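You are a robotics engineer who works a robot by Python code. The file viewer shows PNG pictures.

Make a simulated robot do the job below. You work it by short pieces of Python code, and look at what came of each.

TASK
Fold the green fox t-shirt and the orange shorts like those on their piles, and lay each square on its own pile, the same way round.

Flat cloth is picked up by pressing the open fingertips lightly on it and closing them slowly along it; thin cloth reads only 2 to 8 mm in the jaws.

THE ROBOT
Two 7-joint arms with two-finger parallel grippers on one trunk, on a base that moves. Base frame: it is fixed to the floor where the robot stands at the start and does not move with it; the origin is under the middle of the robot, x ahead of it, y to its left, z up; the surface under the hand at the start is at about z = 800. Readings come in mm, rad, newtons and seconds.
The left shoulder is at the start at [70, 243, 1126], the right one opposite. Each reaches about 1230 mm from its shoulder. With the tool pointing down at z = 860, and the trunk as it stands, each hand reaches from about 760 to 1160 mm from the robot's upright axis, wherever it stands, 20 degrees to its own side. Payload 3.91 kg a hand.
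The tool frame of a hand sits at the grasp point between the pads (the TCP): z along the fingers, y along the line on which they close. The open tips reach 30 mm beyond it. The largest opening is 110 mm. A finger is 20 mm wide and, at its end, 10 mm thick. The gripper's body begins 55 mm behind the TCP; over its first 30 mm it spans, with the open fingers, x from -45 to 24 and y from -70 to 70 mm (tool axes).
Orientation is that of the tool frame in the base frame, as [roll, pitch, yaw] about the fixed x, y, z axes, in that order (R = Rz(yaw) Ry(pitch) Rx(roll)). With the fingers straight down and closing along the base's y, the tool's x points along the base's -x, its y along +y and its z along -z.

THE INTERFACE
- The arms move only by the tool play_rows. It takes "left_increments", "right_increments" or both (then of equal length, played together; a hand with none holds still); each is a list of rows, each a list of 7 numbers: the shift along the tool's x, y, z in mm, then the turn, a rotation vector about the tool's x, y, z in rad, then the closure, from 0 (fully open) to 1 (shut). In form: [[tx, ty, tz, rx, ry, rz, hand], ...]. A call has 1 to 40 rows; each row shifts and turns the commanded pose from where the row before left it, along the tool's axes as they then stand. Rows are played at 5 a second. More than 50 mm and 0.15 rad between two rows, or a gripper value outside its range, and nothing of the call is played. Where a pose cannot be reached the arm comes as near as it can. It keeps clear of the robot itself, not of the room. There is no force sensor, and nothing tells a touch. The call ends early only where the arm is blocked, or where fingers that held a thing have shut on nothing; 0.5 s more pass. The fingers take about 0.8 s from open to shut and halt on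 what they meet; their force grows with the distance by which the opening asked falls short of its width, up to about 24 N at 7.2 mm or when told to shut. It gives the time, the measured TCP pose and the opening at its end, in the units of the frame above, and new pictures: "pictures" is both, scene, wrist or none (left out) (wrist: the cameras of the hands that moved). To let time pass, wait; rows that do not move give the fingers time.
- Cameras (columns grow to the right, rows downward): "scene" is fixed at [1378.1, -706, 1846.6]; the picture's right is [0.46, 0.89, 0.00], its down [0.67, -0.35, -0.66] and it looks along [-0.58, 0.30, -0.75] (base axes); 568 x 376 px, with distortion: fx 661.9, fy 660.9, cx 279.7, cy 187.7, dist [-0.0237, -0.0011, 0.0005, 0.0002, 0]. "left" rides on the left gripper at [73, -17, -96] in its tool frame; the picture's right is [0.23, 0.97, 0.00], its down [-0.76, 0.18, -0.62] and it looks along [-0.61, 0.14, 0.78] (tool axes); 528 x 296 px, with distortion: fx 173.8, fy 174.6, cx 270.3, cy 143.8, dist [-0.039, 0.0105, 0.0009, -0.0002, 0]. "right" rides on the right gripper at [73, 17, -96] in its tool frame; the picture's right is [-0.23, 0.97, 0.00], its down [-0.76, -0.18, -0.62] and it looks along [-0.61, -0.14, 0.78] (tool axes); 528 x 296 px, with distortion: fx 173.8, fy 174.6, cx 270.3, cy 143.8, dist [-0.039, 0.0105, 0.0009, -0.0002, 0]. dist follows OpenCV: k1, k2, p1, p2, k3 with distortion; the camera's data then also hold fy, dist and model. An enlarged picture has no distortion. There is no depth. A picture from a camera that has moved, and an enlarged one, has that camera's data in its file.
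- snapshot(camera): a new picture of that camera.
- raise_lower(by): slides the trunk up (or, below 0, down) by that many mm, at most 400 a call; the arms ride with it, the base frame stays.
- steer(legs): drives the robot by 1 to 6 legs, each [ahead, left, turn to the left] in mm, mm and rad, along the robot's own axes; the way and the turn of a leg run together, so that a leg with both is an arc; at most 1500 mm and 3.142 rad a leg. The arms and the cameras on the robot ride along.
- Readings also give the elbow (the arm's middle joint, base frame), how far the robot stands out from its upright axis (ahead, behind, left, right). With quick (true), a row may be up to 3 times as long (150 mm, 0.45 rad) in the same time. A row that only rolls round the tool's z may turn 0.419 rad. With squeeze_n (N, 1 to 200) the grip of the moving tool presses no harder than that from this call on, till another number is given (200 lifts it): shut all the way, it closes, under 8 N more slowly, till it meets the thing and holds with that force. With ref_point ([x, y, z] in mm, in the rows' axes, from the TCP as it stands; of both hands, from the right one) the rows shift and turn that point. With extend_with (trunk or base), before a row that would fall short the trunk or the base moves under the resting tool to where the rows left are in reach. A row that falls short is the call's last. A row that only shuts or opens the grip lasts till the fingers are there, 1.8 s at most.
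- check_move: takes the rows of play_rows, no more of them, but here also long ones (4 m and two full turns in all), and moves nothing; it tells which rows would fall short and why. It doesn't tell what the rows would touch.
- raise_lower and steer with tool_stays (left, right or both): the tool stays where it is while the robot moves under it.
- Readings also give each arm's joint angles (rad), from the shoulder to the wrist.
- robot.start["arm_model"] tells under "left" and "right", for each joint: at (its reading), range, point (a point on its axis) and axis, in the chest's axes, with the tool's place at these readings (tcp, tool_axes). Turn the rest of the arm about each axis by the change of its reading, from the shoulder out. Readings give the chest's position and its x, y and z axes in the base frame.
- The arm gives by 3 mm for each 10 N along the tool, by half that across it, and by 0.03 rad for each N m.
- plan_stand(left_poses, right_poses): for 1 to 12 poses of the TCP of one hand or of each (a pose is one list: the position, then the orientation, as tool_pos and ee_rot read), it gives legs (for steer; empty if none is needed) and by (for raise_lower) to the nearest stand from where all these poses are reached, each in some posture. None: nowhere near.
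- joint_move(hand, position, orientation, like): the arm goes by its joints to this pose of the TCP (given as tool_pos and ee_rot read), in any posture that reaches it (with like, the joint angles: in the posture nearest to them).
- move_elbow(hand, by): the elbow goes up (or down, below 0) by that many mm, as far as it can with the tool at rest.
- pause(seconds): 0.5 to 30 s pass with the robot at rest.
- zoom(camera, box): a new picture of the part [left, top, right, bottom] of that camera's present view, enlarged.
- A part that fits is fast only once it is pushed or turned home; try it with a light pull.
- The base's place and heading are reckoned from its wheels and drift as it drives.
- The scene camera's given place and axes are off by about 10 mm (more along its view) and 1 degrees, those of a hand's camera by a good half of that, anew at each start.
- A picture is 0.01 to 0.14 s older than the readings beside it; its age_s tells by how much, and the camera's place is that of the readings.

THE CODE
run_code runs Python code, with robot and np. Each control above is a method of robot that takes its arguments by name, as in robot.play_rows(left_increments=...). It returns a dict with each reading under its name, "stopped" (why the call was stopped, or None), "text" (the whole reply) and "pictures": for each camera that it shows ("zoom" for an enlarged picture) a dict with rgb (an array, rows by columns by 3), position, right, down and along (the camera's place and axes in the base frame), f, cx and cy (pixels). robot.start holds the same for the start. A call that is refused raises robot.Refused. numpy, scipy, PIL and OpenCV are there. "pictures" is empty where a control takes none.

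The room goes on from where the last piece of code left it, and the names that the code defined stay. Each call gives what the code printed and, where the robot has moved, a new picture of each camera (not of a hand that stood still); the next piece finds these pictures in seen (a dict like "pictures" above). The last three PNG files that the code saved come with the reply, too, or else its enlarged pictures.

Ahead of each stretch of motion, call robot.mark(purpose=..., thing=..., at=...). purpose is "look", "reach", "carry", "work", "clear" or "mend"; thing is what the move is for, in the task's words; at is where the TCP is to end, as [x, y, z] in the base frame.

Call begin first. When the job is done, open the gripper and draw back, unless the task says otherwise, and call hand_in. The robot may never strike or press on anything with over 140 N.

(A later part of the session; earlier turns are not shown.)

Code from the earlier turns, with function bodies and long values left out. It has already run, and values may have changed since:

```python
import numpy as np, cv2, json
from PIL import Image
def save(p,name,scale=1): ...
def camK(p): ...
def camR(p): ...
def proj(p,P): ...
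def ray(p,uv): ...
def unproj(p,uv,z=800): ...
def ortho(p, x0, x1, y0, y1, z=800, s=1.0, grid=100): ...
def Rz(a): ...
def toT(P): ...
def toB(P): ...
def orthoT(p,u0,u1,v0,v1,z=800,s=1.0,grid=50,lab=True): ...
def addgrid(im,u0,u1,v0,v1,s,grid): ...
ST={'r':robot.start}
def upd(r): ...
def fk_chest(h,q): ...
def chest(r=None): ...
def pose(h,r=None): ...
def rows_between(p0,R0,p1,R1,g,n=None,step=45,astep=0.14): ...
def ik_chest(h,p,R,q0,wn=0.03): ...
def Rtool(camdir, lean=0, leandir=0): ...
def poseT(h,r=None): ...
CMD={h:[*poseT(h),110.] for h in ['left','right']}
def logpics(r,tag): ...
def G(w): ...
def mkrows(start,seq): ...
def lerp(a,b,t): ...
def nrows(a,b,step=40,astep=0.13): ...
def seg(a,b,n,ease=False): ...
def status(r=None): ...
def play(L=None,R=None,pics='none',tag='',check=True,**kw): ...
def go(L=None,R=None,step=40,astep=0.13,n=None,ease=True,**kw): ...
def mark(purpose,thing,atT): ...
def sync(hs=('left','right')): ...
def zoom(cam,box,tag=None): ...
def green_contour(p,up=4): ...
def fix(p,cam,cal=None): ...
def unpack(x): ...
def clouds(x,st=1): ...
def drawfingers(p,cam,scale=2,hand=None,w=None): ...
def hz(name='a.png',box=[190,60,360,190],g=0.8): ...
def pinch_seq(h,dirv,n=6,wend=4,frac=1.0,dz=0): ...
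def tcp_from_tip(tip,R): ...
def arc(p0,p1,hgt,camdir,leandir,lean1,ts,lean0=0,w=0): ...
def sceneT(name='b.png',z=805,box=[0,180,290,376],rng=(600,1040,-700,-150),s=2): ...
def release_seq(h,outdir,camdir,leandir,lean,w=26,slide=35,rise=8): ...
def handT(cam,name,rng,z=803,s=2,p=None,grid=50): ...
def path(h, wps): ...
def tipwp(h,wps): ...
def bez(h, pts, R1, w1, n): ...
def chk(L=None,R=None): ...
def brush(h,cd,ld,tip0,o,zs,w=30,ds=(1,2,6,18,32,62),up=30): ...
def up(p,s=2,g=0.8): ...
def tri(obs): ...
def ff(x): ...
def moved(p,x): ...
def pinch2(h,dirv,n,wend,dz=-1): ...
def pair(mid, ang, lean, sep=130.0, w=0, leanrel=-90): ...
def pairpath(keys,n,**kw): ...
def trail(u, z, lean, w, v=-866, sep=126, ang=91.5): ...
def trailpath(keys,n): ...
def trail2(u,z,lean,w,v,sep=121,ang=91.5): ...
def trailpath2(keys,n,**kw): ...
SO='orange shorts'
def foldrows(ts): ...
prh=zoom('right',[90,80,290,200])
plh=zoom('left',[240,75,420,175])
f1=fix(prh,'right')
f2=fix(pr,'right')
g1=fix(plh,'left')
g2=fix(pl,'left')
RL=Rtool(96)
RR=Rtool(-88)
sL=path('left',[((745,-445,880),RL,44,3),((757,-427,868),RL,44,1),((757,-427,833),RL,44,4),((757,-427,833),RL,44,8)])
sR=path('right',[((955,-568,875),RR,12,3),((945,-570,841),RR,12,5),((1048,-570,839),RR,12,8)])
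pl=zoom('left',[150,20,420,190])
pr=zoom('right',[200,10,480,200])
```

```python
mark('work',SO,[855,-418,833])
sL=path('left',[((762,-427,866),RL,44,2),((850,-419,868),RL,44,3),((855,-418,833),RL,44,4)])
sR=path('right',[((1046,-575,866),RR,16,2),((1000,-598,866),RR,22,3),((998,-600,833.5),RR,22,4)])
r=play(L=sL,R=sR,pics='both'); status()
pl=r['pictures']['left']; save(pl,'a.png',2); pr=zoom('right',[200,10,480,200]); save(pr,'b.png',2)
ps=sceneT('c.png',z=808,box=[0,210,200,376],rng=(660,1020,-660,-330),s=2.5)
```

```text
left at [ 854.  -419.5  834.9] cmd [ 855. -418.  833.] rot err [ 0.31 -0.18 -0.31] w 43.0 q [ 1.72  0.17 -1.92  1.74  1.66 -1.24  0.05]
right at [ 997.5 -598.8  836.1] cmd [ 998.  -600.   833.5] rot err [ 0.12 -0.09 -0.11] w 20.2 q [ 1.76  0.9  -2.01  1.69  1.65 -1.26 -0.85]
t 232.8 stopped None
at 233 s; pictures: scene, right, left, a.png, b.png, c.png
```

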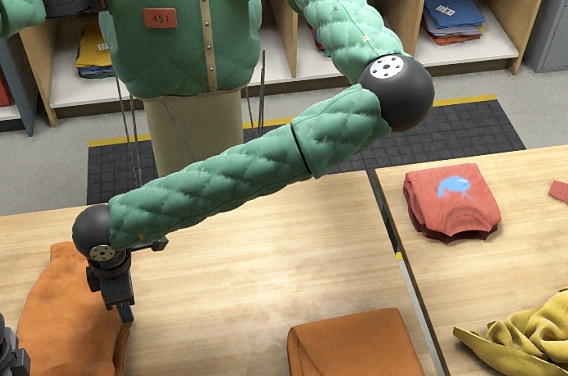

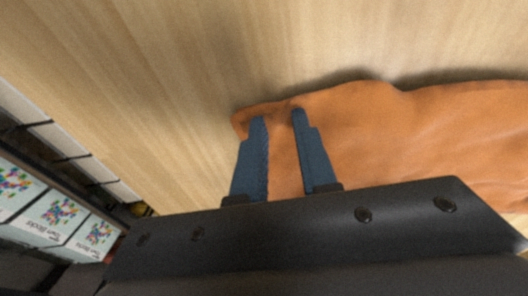

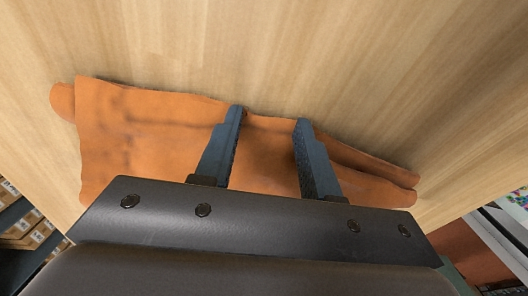

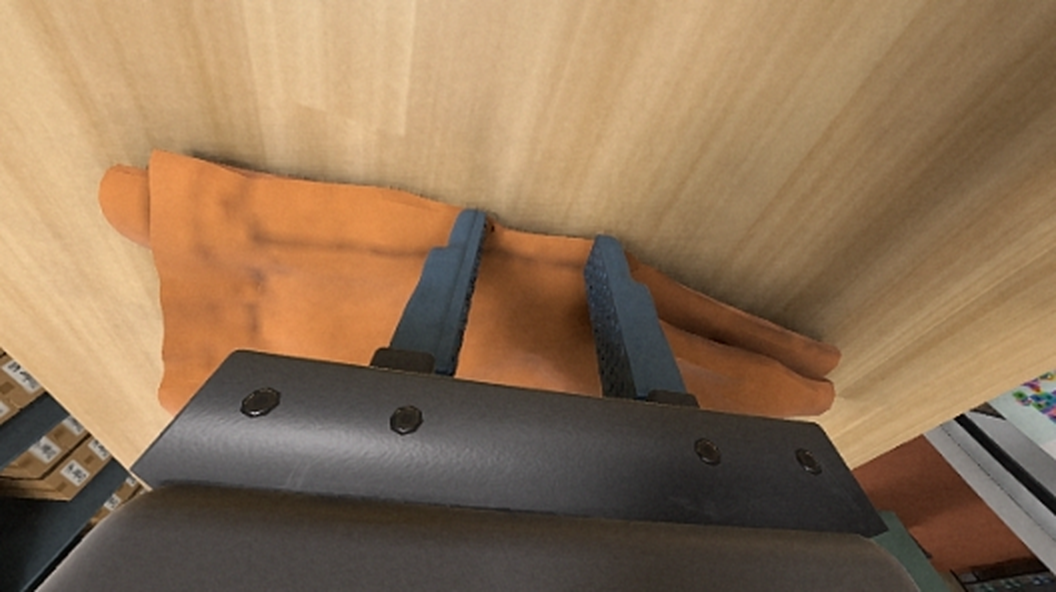

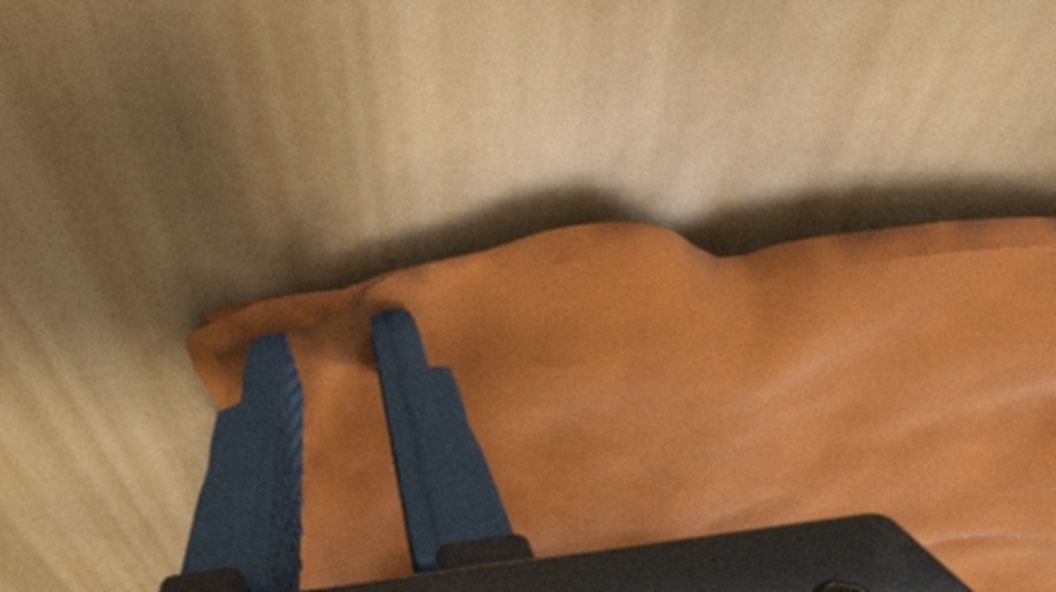

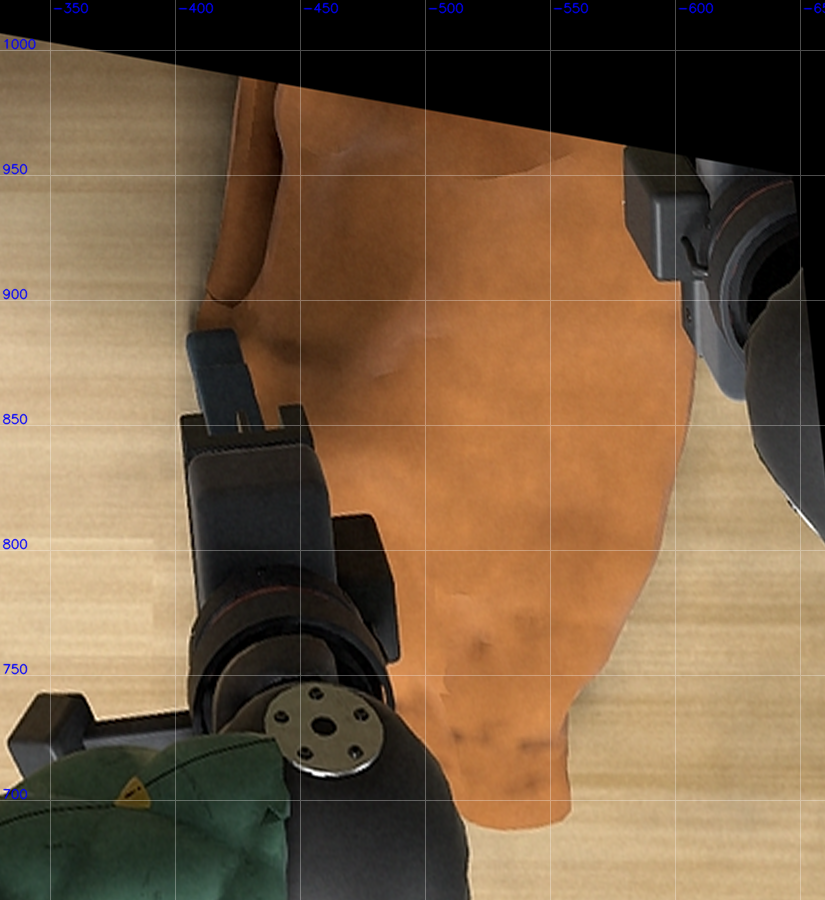

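```python
mark('reach',SO,[721,-495,850])
RLw=Rtool(93,6,183)
sL=bez('left',[(852,-420,885),(760,-480,895),tcp_from_tip((724,-495,838),RLw)],RLw,42,8)
r=play(L=sL,pics='both'); status()
pl=zoom('left',[190,50,370,190]); save(pl,'a.png',2)
handT('left','b.png',(670,830,-600,-390),z=805,s=4,grid=20,p=pl)
```

```text
left at [ 720.2 -496.1  866.8] cmd [ 720.9 -495.2  867.8] rot err [ 0.18 -0.21  0.12] w 43.0 q [ 1.8   0.01 -1.89  1.92  1.57 -1.24  0.36]
right at [ 997.8 -598.7  835.6] cmd [ 998.  -600.   833.5] rot err [ 0.12 -0.02 -0.11] w 20.2 q [ 1.76  0.9  -2.01  1.68  1.65 -1.26 -0.85]
t 234.9 stopped None
at 235 s; pictures: scene, left, a.png, b.png
```

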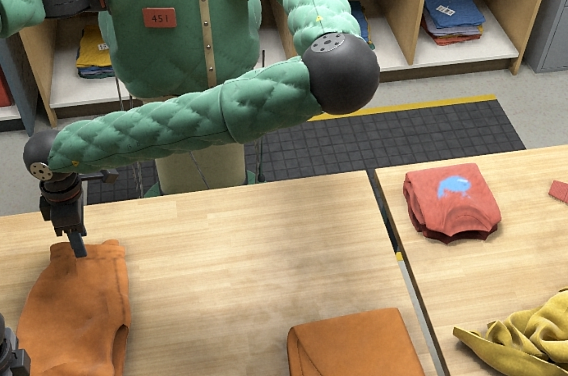

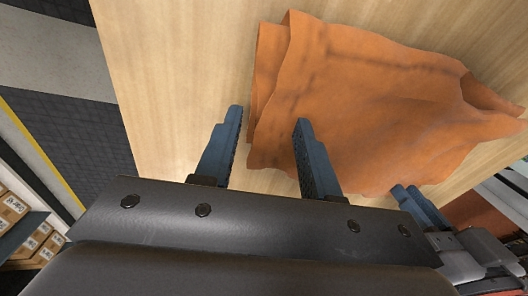

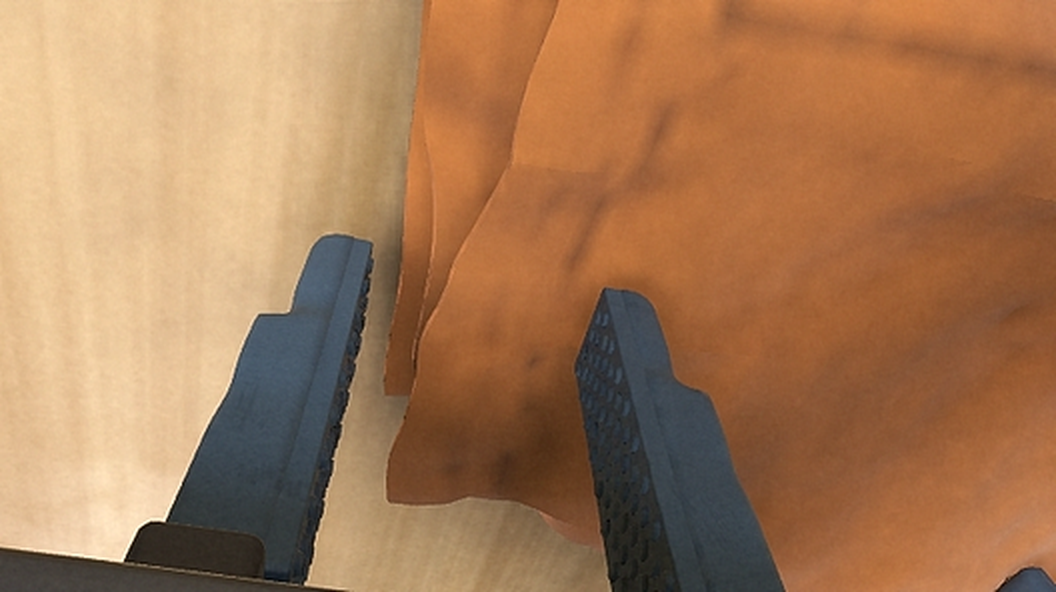

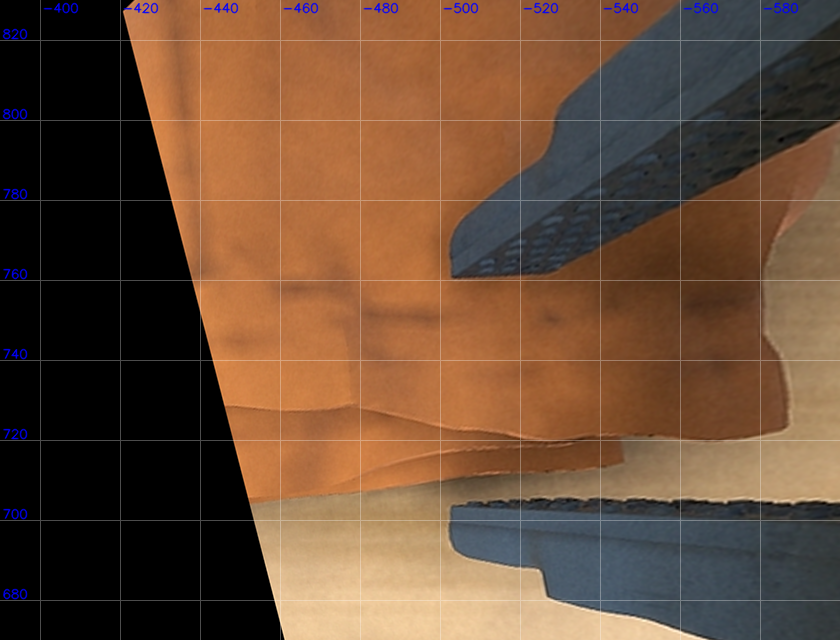

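```python
mark('work',SO,[741,-497,834])
sL=tipwp('left',[((725,-498,812),RLw,42,2),((725,-498,801.8),RLw,42,2)])
d=RLw[:,1]*np.sign(RLw[0,1]); print(d)
c0=CMD['left']; CMD['left']=sL[-1]; sL+=pinch_seq('left',d,n=7,wend=5,frac=0.9,dz=-0.5); CMD['left']=c0
r=play(L=sL,pics='both'); status()
pl=zoom('left',[190,50,370,190]); save(pl,'a.png',2)
ps=zoom('scene',[30,215,150,295]); save(ps,'b.png',2)
```

```text
[0.99 0.05 0.1 ]
left at [ 737.4 -497.9  837.9] cmd [ 738.4 -497.3  832.9] rot err [ 0.03 -0.51  0.  ] w 6.7 q [ 1.77  0.   -1.92  1.88  1.54 -1.22  0.34]
right at [ 997.7 -598.5  835.8] cmd [ 998.  -600.   833.5] rot err [ 0.12 -0.09 -0.11] w 20.2 q [ 1.76  0.9  -2.01  1.68  1.65 -1.26 -0.85]
t 237.4 stopped None
at 238 s; pictures: scene, left, a.png, b.png
```

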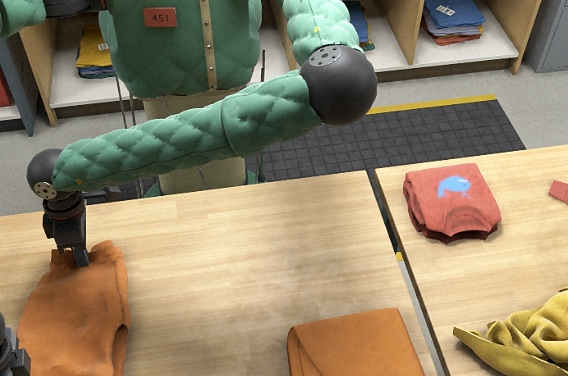

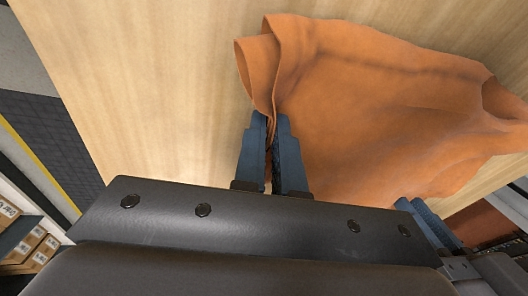

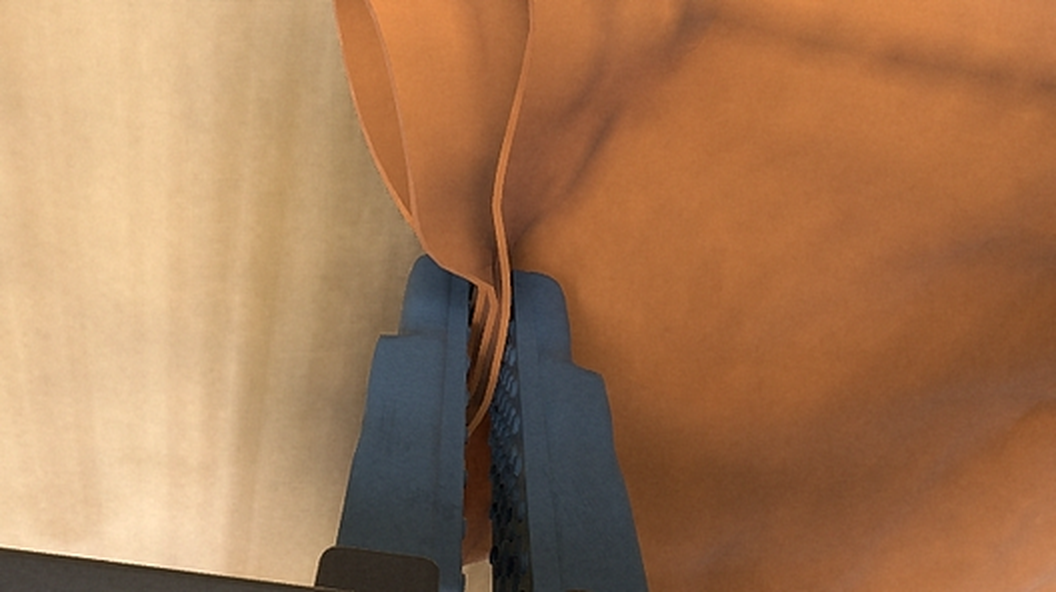

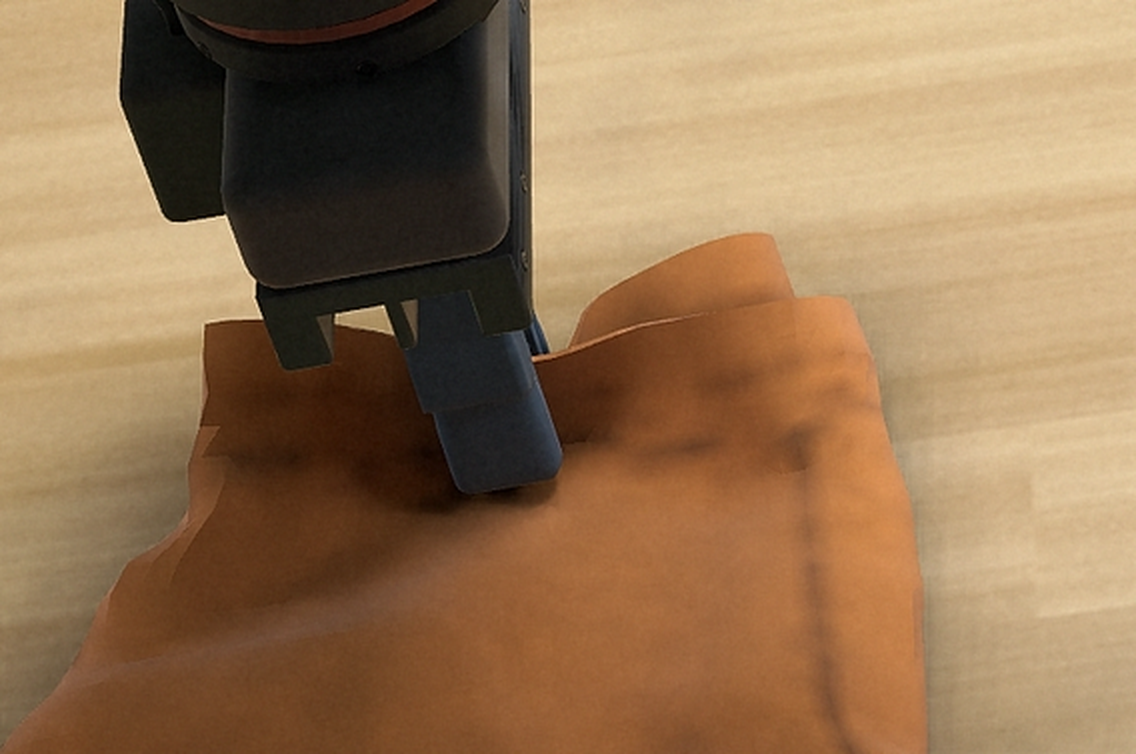

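```python
print(ST['r']['text'][-900:])
for ln in (45,35,28,20):
    s=arc((741.5,-497,808),(1044,-473,816),130,94,4,ln,np.arange(1,21)/20,lean0=-6)
    print(ln); chk(s,None)
```

```text
time: 237.4
left_tool_pos: [552.3, -697.6, 837.9]
left_ee_rot: [3.028, 0.0, 1.316]
left_gripper_width: 6.7
left_joint angles: [1.77, 0.005, -1.923, 1.876, 1.539, -1.215, 0.339]
left_elbow: [733.0, -272.0, 1220.0]
right_tool_pos: [770.0, -872.2, 835.8]
right_ee_rot: [-3.14, 0.002, -1.845]
right_gripper_width: 20.2
right_joint angles: [1.763, 0.899, -2.012, 1.681, 1.653, -1.264, -0.852]
right_elbow: [315.0, -1037.0, 1180.0]
left joints allow a turn about the tool's z of: [3.316, -2.618]
trunk travel left (down, up): [-571.0, 369.0]
robot x, y, heading: [97.2, -296.7, -0.305]
stands out: [880.0, 270.0, 320.0, 740.0]
chest position: [103.3, -300.9, 1125.4]
chest axes: [[0.9551, -0.296, -0.0085], [0.2961, 0.9552, 0.0034], [0.0071, -0.0058, 1.0]]
45
left hand would fall short: row 19, 20 (row 19: joint 6 at its end (1 is at the shoulder); short by 14.0 mm and 0.035 rad; no clear posture reaches the last pose from here; it does with the base 71.0 mm ahead and -71.0 to the left; it does with the tool turned by [-0.349, -0.297, 0.262] rad about the base axes; with extend_with the robot looks for a place from which the rows are in reach)
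35
every row is in reach
28
every row is in reach
20
every row is in reach
at 238 s; pictures: scene
```

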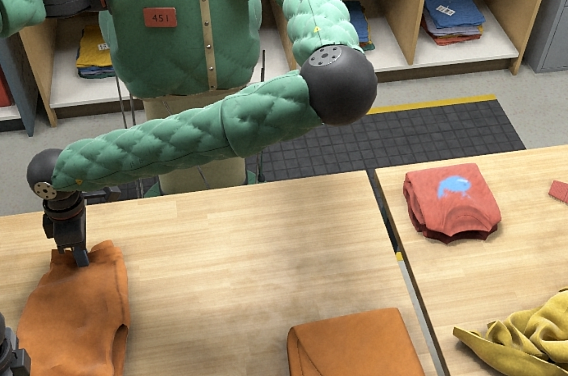

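```python
mark('work',SO,[1061,-472,841])
sF=arc((741.5,-497,808),(1044,-473,816),132,94,4,36,np.arange(1,21)/20,lean0=-6)
r=play(L=sF[:14],pics='both'); status()
pl=r['pictures']['left']; pr=robot.snapshot(camera='right')['pictures']['right']
im=np.vstack([pl['rgb'],pr['rgb']]); Image.fromarray(im).resize((im.shape[1]*2,im.shape[0]*2),Image.LANCZOS).save('a.png')
handT('left','b.png',(820,1100,-660,-360),z=805,s=3,grid=20,p=pl)
```

```text
left at [ 992.8 -478.5  948.5] cmd [ 993.5 -477.1  948.7] rot err [ 0.33 -0.6  -0.08] w 5.1 q [ 1.67 -0.01 -1.72  1.09  2.08 -1.65 -0.42]
right at [ 998.  -598.8  835.7] cmd [ 998.  -600.   833.5] rot err [ 0.12 -0.09 -0.11] w 20.2 q [ 1.77  0.9  -2.01  1.69  1.65 -1.26 -0.85]
t 240.9 stopped None
at 242 s; pictures: scene, left, a.png, b.png
```

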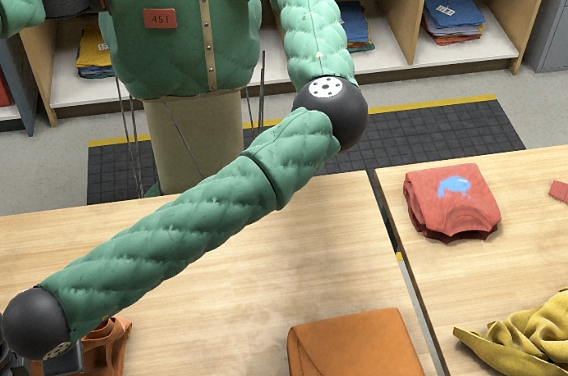

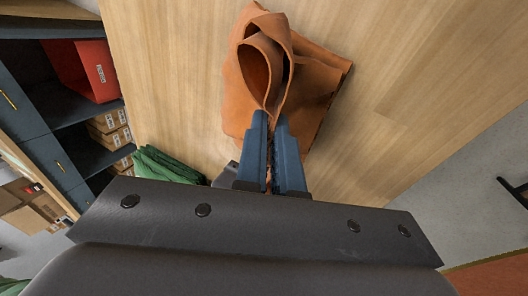

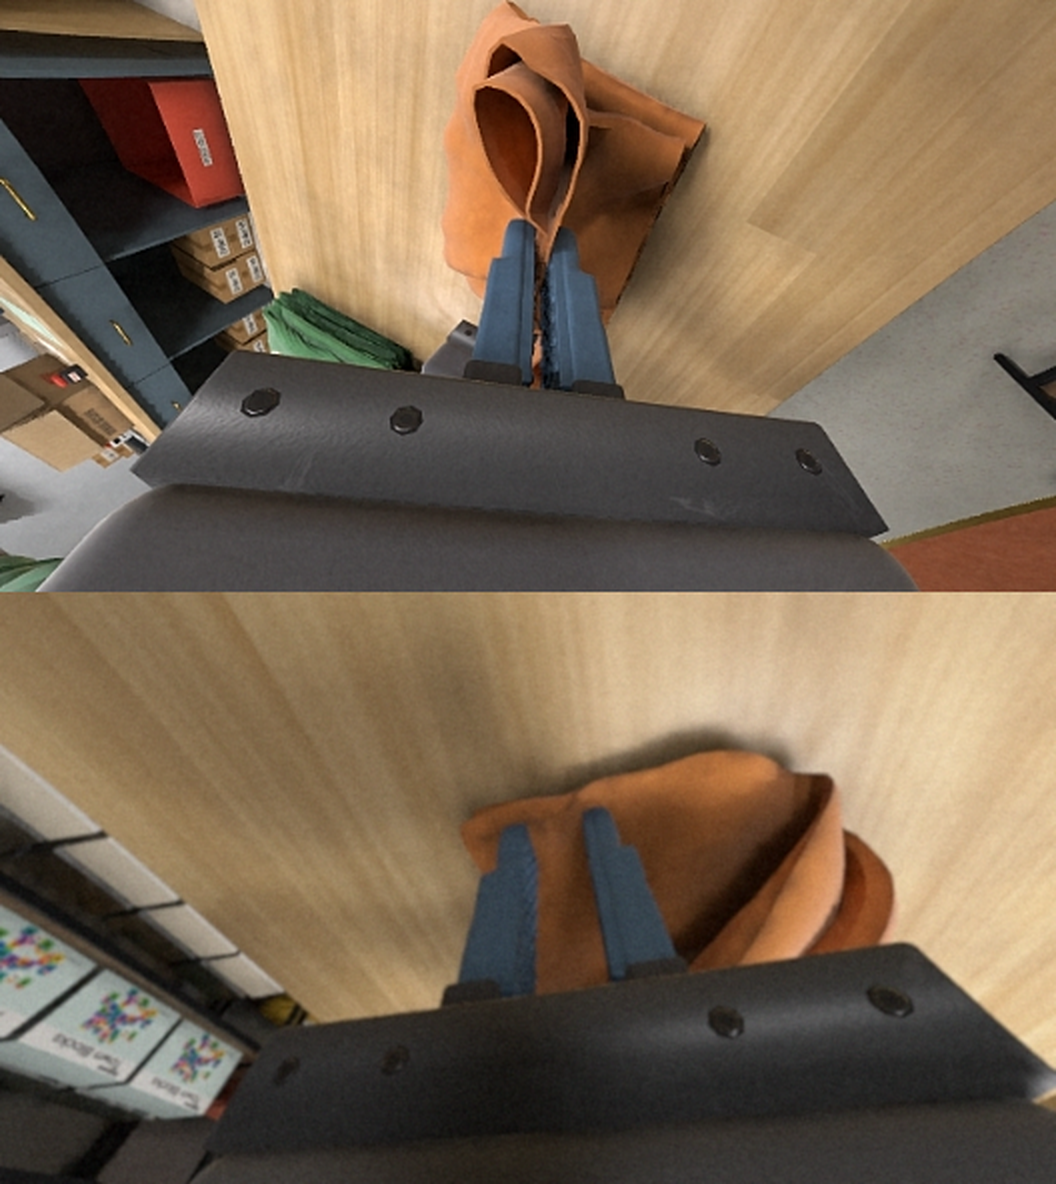

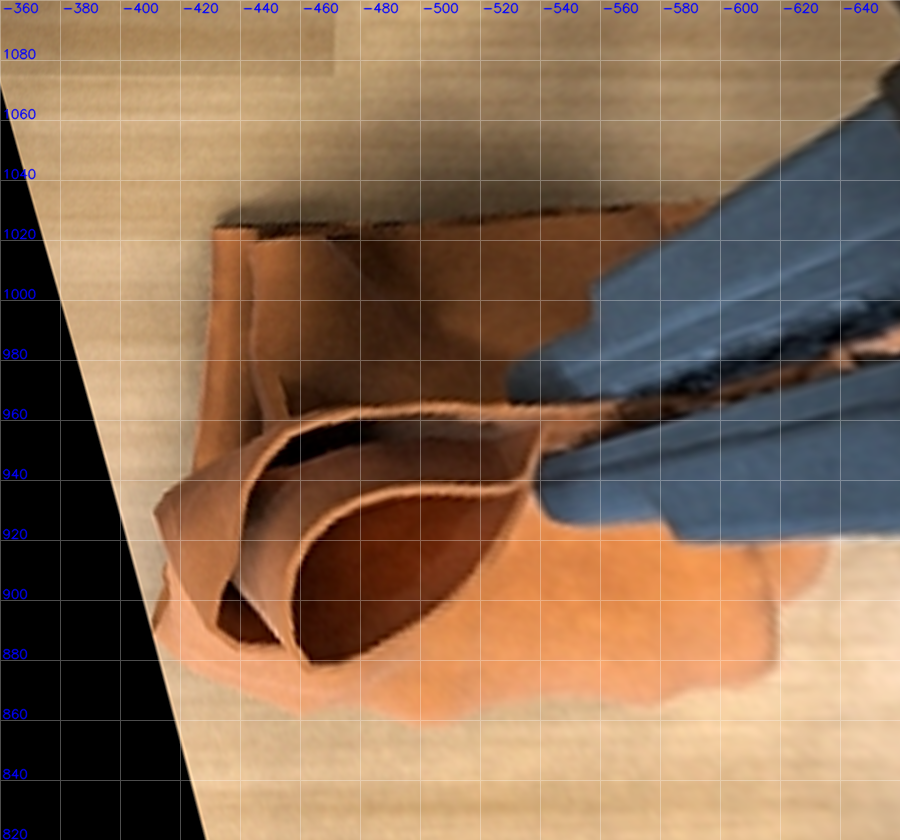

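```python
r=play(L=sF[14:],pics='both'); status()
pl=r['pictures']['left']; pr=robot.snapshot(camera='right')['pictures']['right']
im=np.vstack([pl['rgb'],pr['rgb']]); Image.fromarray(im).resize((im.shape[1]*2,im.shape[0]*2),Image.LANCZOS).save('a.png')
handT('left','b.png',(820,1100,-660,-360),z=812,s=3,grid=20,p=pl)
ps=zoom('scene',[0,270,160,376]); save(ps,'c.png',2)
```

```text
left at [1062.1 -473.4  841.7] cmd [1061.6 -471.8  840.3] rot err [ 0.28  0.04 -0.02] w 5.1 q [ 1.48 -0.23 -1.73  0.49  2.1  -1.86 -0.75]
right at [ 997.9 -598.8  835.4] cmd [ 998.  -600.   833.5] rot err [ 0.12 -0.09 -0.11] w 20.2 q [ 1.77  0.9  -2.02  1.69  1.66 -1.26 -0.85]
t 243.3 stopped None
at 243 s; pictures: scene, left, a.png, b.png, c.png
```

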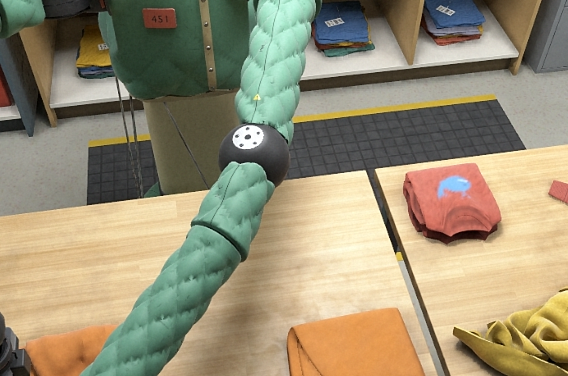

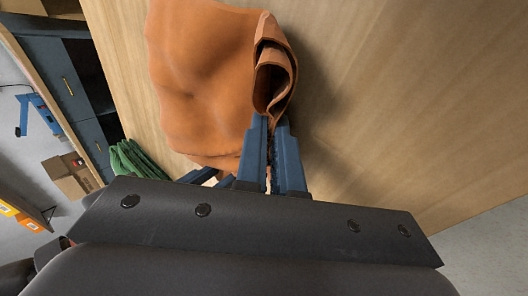

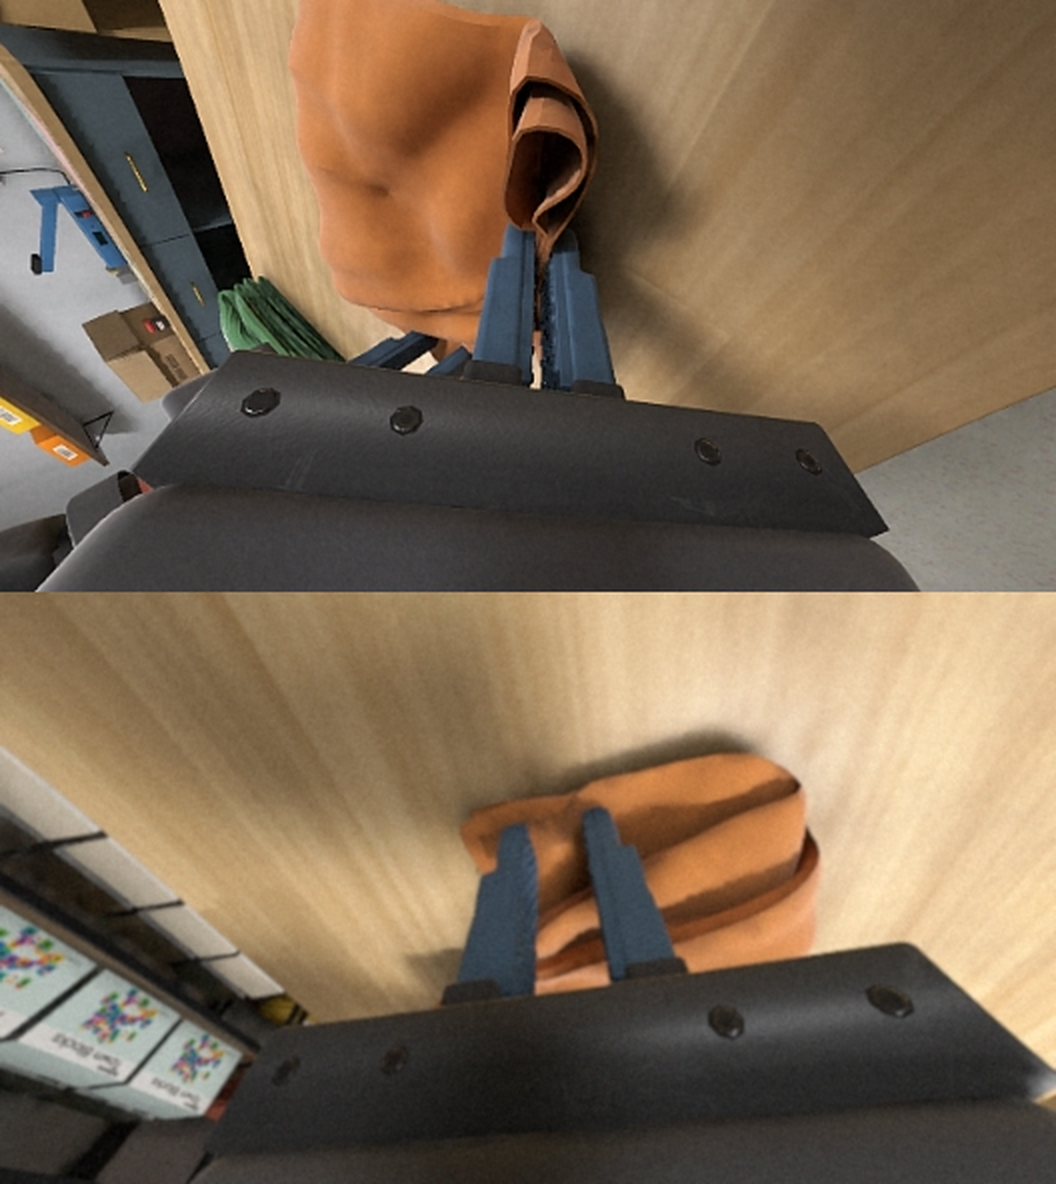

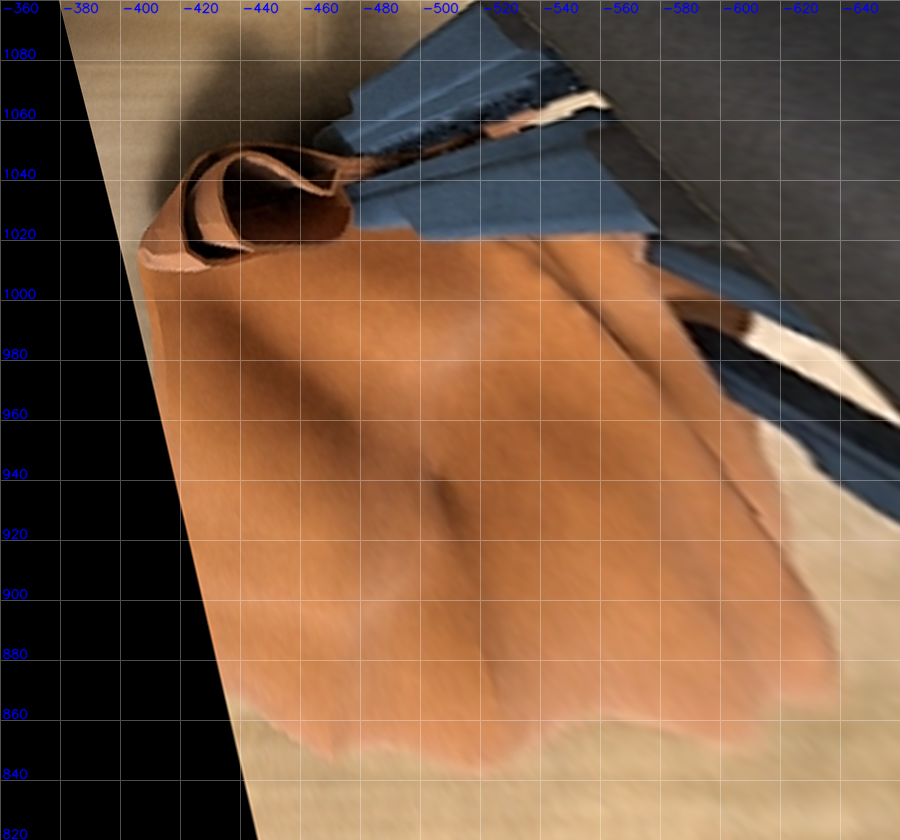

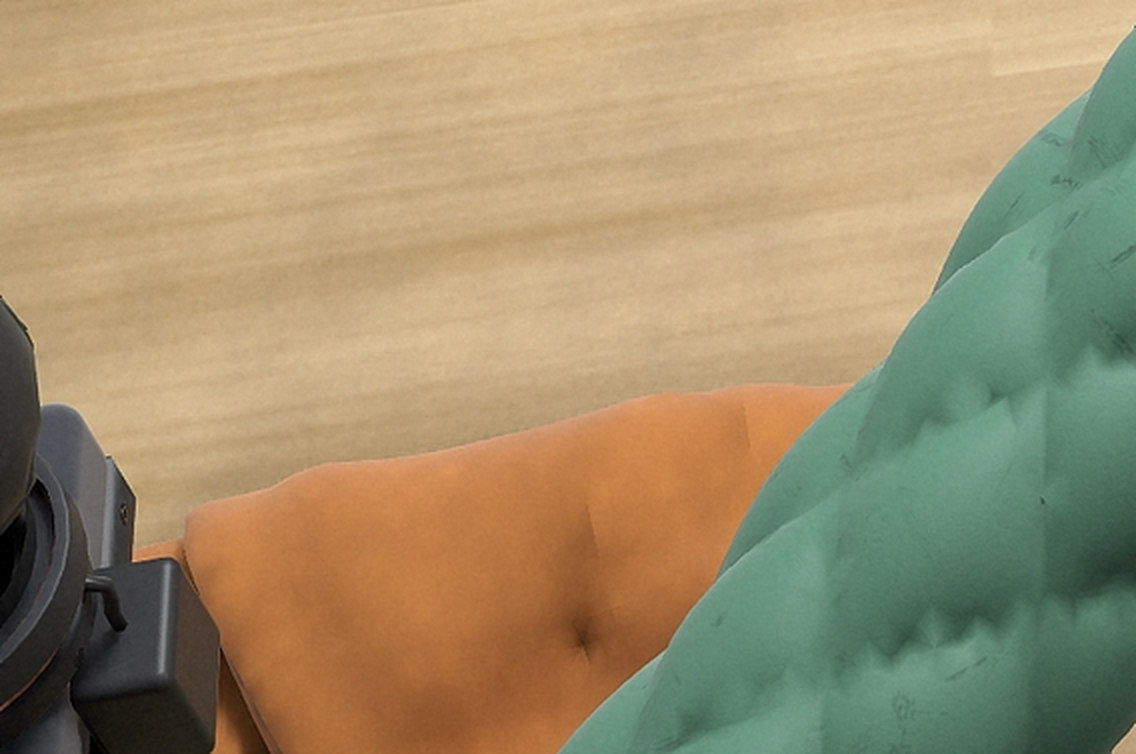

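```python
mark('work',SO,[1092,-470,834])
def fingerwps(h,cd,ld,P0,o,keys):
    # keys: (lean,w,ds,z,n): inner corner of the trailing finger at P0+o*ds, height z
    o=np.array(o,float); w=[]
    for lean,wi,ds,z,n in keys:
        R=Rtool(cd,lean,ld); y=R[:,1]*np.sign(R[:,1]@o)
        P=np.array([P0[0],P0[1],z])+o*ds
        w.append((P+y*wi/2,R,wi,n))
    return tipwp(h,w)
o=(np.cos(np.radians(4)),np.sin(np.radians(4)),0)
s=fingerwps('left',94,4,(1044,-473),o,[(32,16,0,822,1),(25,30,5,829,1),(18,44,11,831,1),(11,44,17,829,1),(5,44,23,822,1),(0,44,26,812,1),(0,44,26,804,2)])
r=play(L=s,pics='both'); status()
pl=r['pictures']['left']; pr=robot.snapshot(camera='right')['pictures']['right']
im=np.vstack([pl['rgb'],pr['rgb']]); Image.fromarray(im).resize((im.shape[1]*2,im.shape[0]*2),Image.LANCZOS).save('a.png')
handT('left','b.png',(850,1130,-660,-360),z=812,s=3,grid=20,p=pl)
```

```text
left at [1092.6 -470.7  835.8] cmd [1091.9 -469.7  834. ] rot err [ 0.14 -0.31 -0.03] w 44.2 q [ 1.63 -0.07 -1.89  0.98  1.8  -1.32 -0.5 ]
right at [ 998.  -598.8  835.5] cmd [ 998.  -600.   833.5] rot err [ 0.12 -0.09 -0.11] w 20.2 q [ 1.78  0.9  -2.02  1.69  1.66 -1.26 -0.85]
t 245.4 stopped None
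at 245 s; pictures: scene, left, a.png, b.png
```

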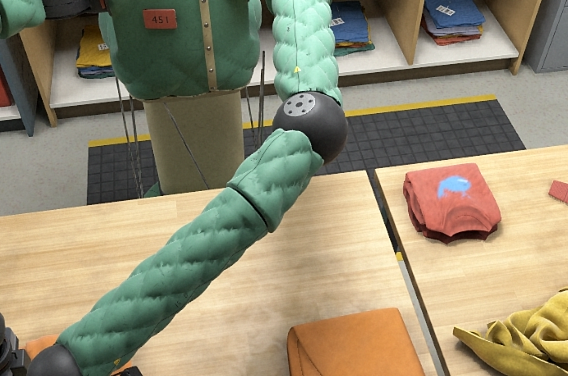

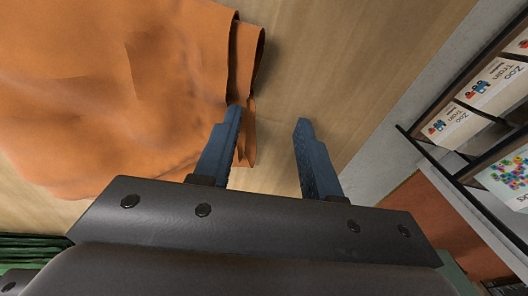

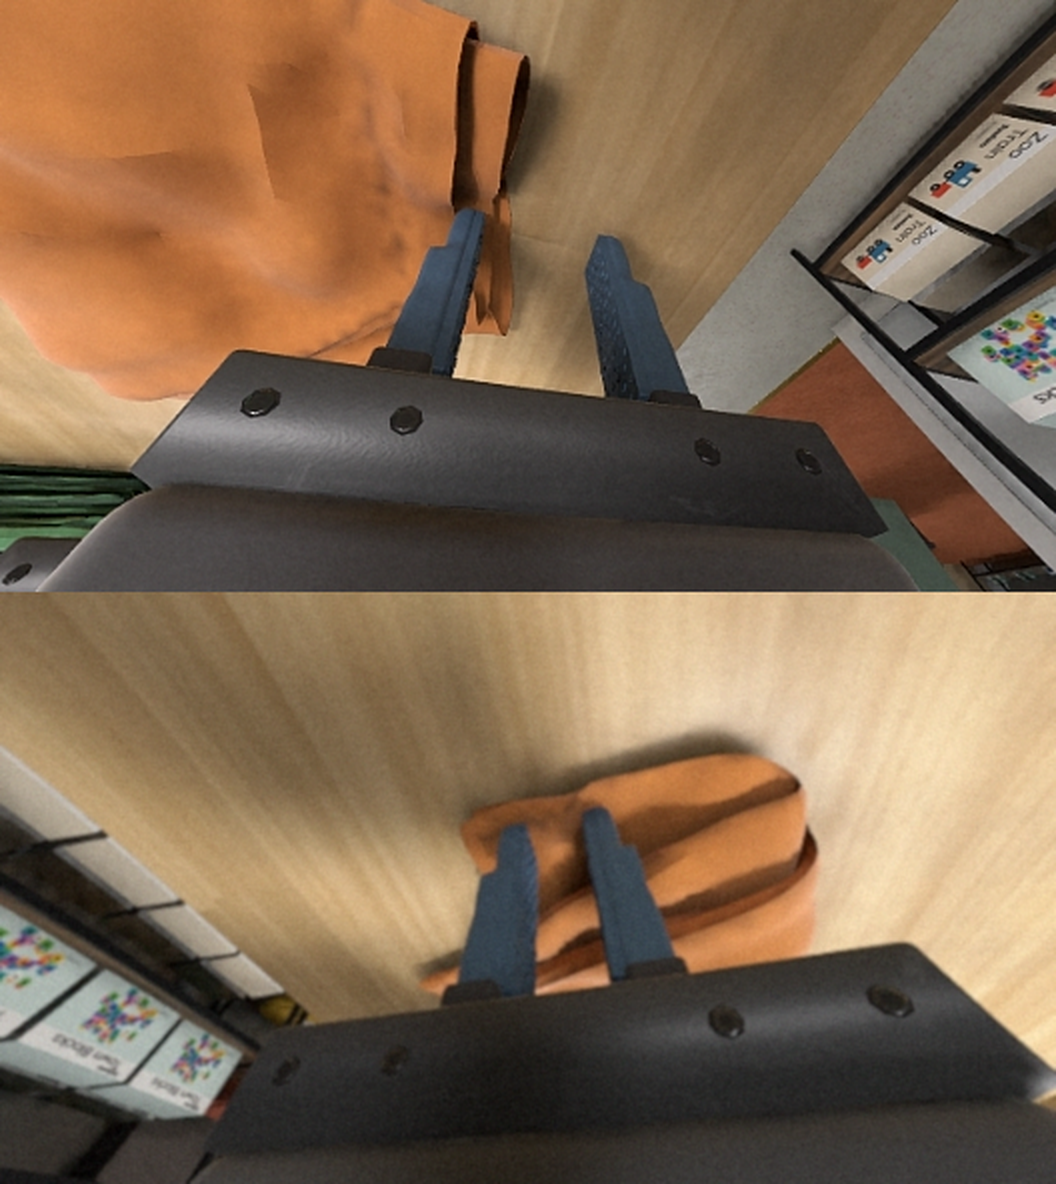

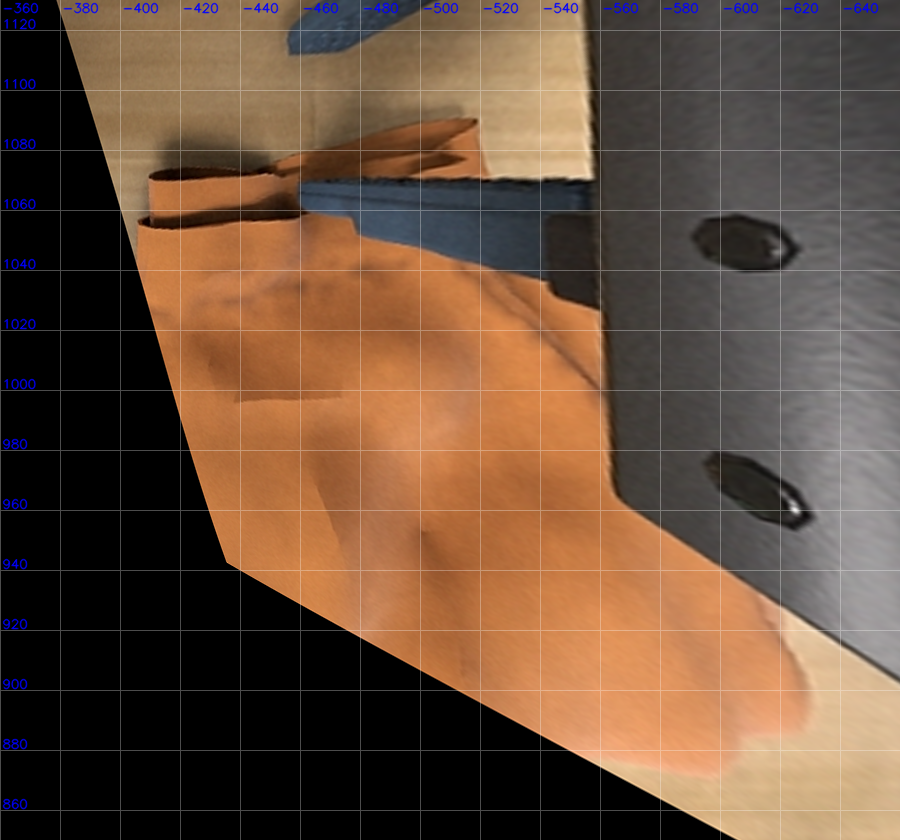

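```python
mark('reach',SO,[895,-440,900])
sL=bez('left',[(1090,-468,905),(1000,-445,925),(895,-438,905)],Rtool(93),50,9)
sR=bez('right',[(998,-604,905),(960,-590,920),(900,-574,905)],Rtool(-87),50,9)
r=play(L=sL,R=sR,pics='both'); status()
pl=r['pictures']['left']; pr=r['pictures']['right']
im=np.vstack([pl['rgb'],pr['rgb']]); Image.fromarray(im).resize((im.shape[1]*2,im.shape[0]*2),Image.LANCZOS).save('a.png')
Image.fromarray(np.hstack([orthoT(fix(p,c),840,1110,-650,-380,z=820,s=2.2,grid=20) for p,c in ((pl,'left'),(pr,'right'))])).save('b.png')
ps=zoom('scene',[0,270,160,376]); save(ps,'c.png',2)
```

```text
left at [ 894.8 -439.4  904.5] cmd [ 895. -438.  905.] rot err [ 0.3  -0.3   0.23] w 50.1 q [ 1.79  0.14 -1.88  1.64  1.77 -1.29 -0.09]
right at [ 900.4 -572.7  906.2] cmd [ 900. -574.  905.] rot err [0.1  0.21 0.09] w 50.4 q [ 1.88  1.01 -2.    1.96  1.66 -1.35 -0.72]
t 247.6 stopped None
at 248 s; pictures: scene, right, left, a.png, b.png, c.png
```

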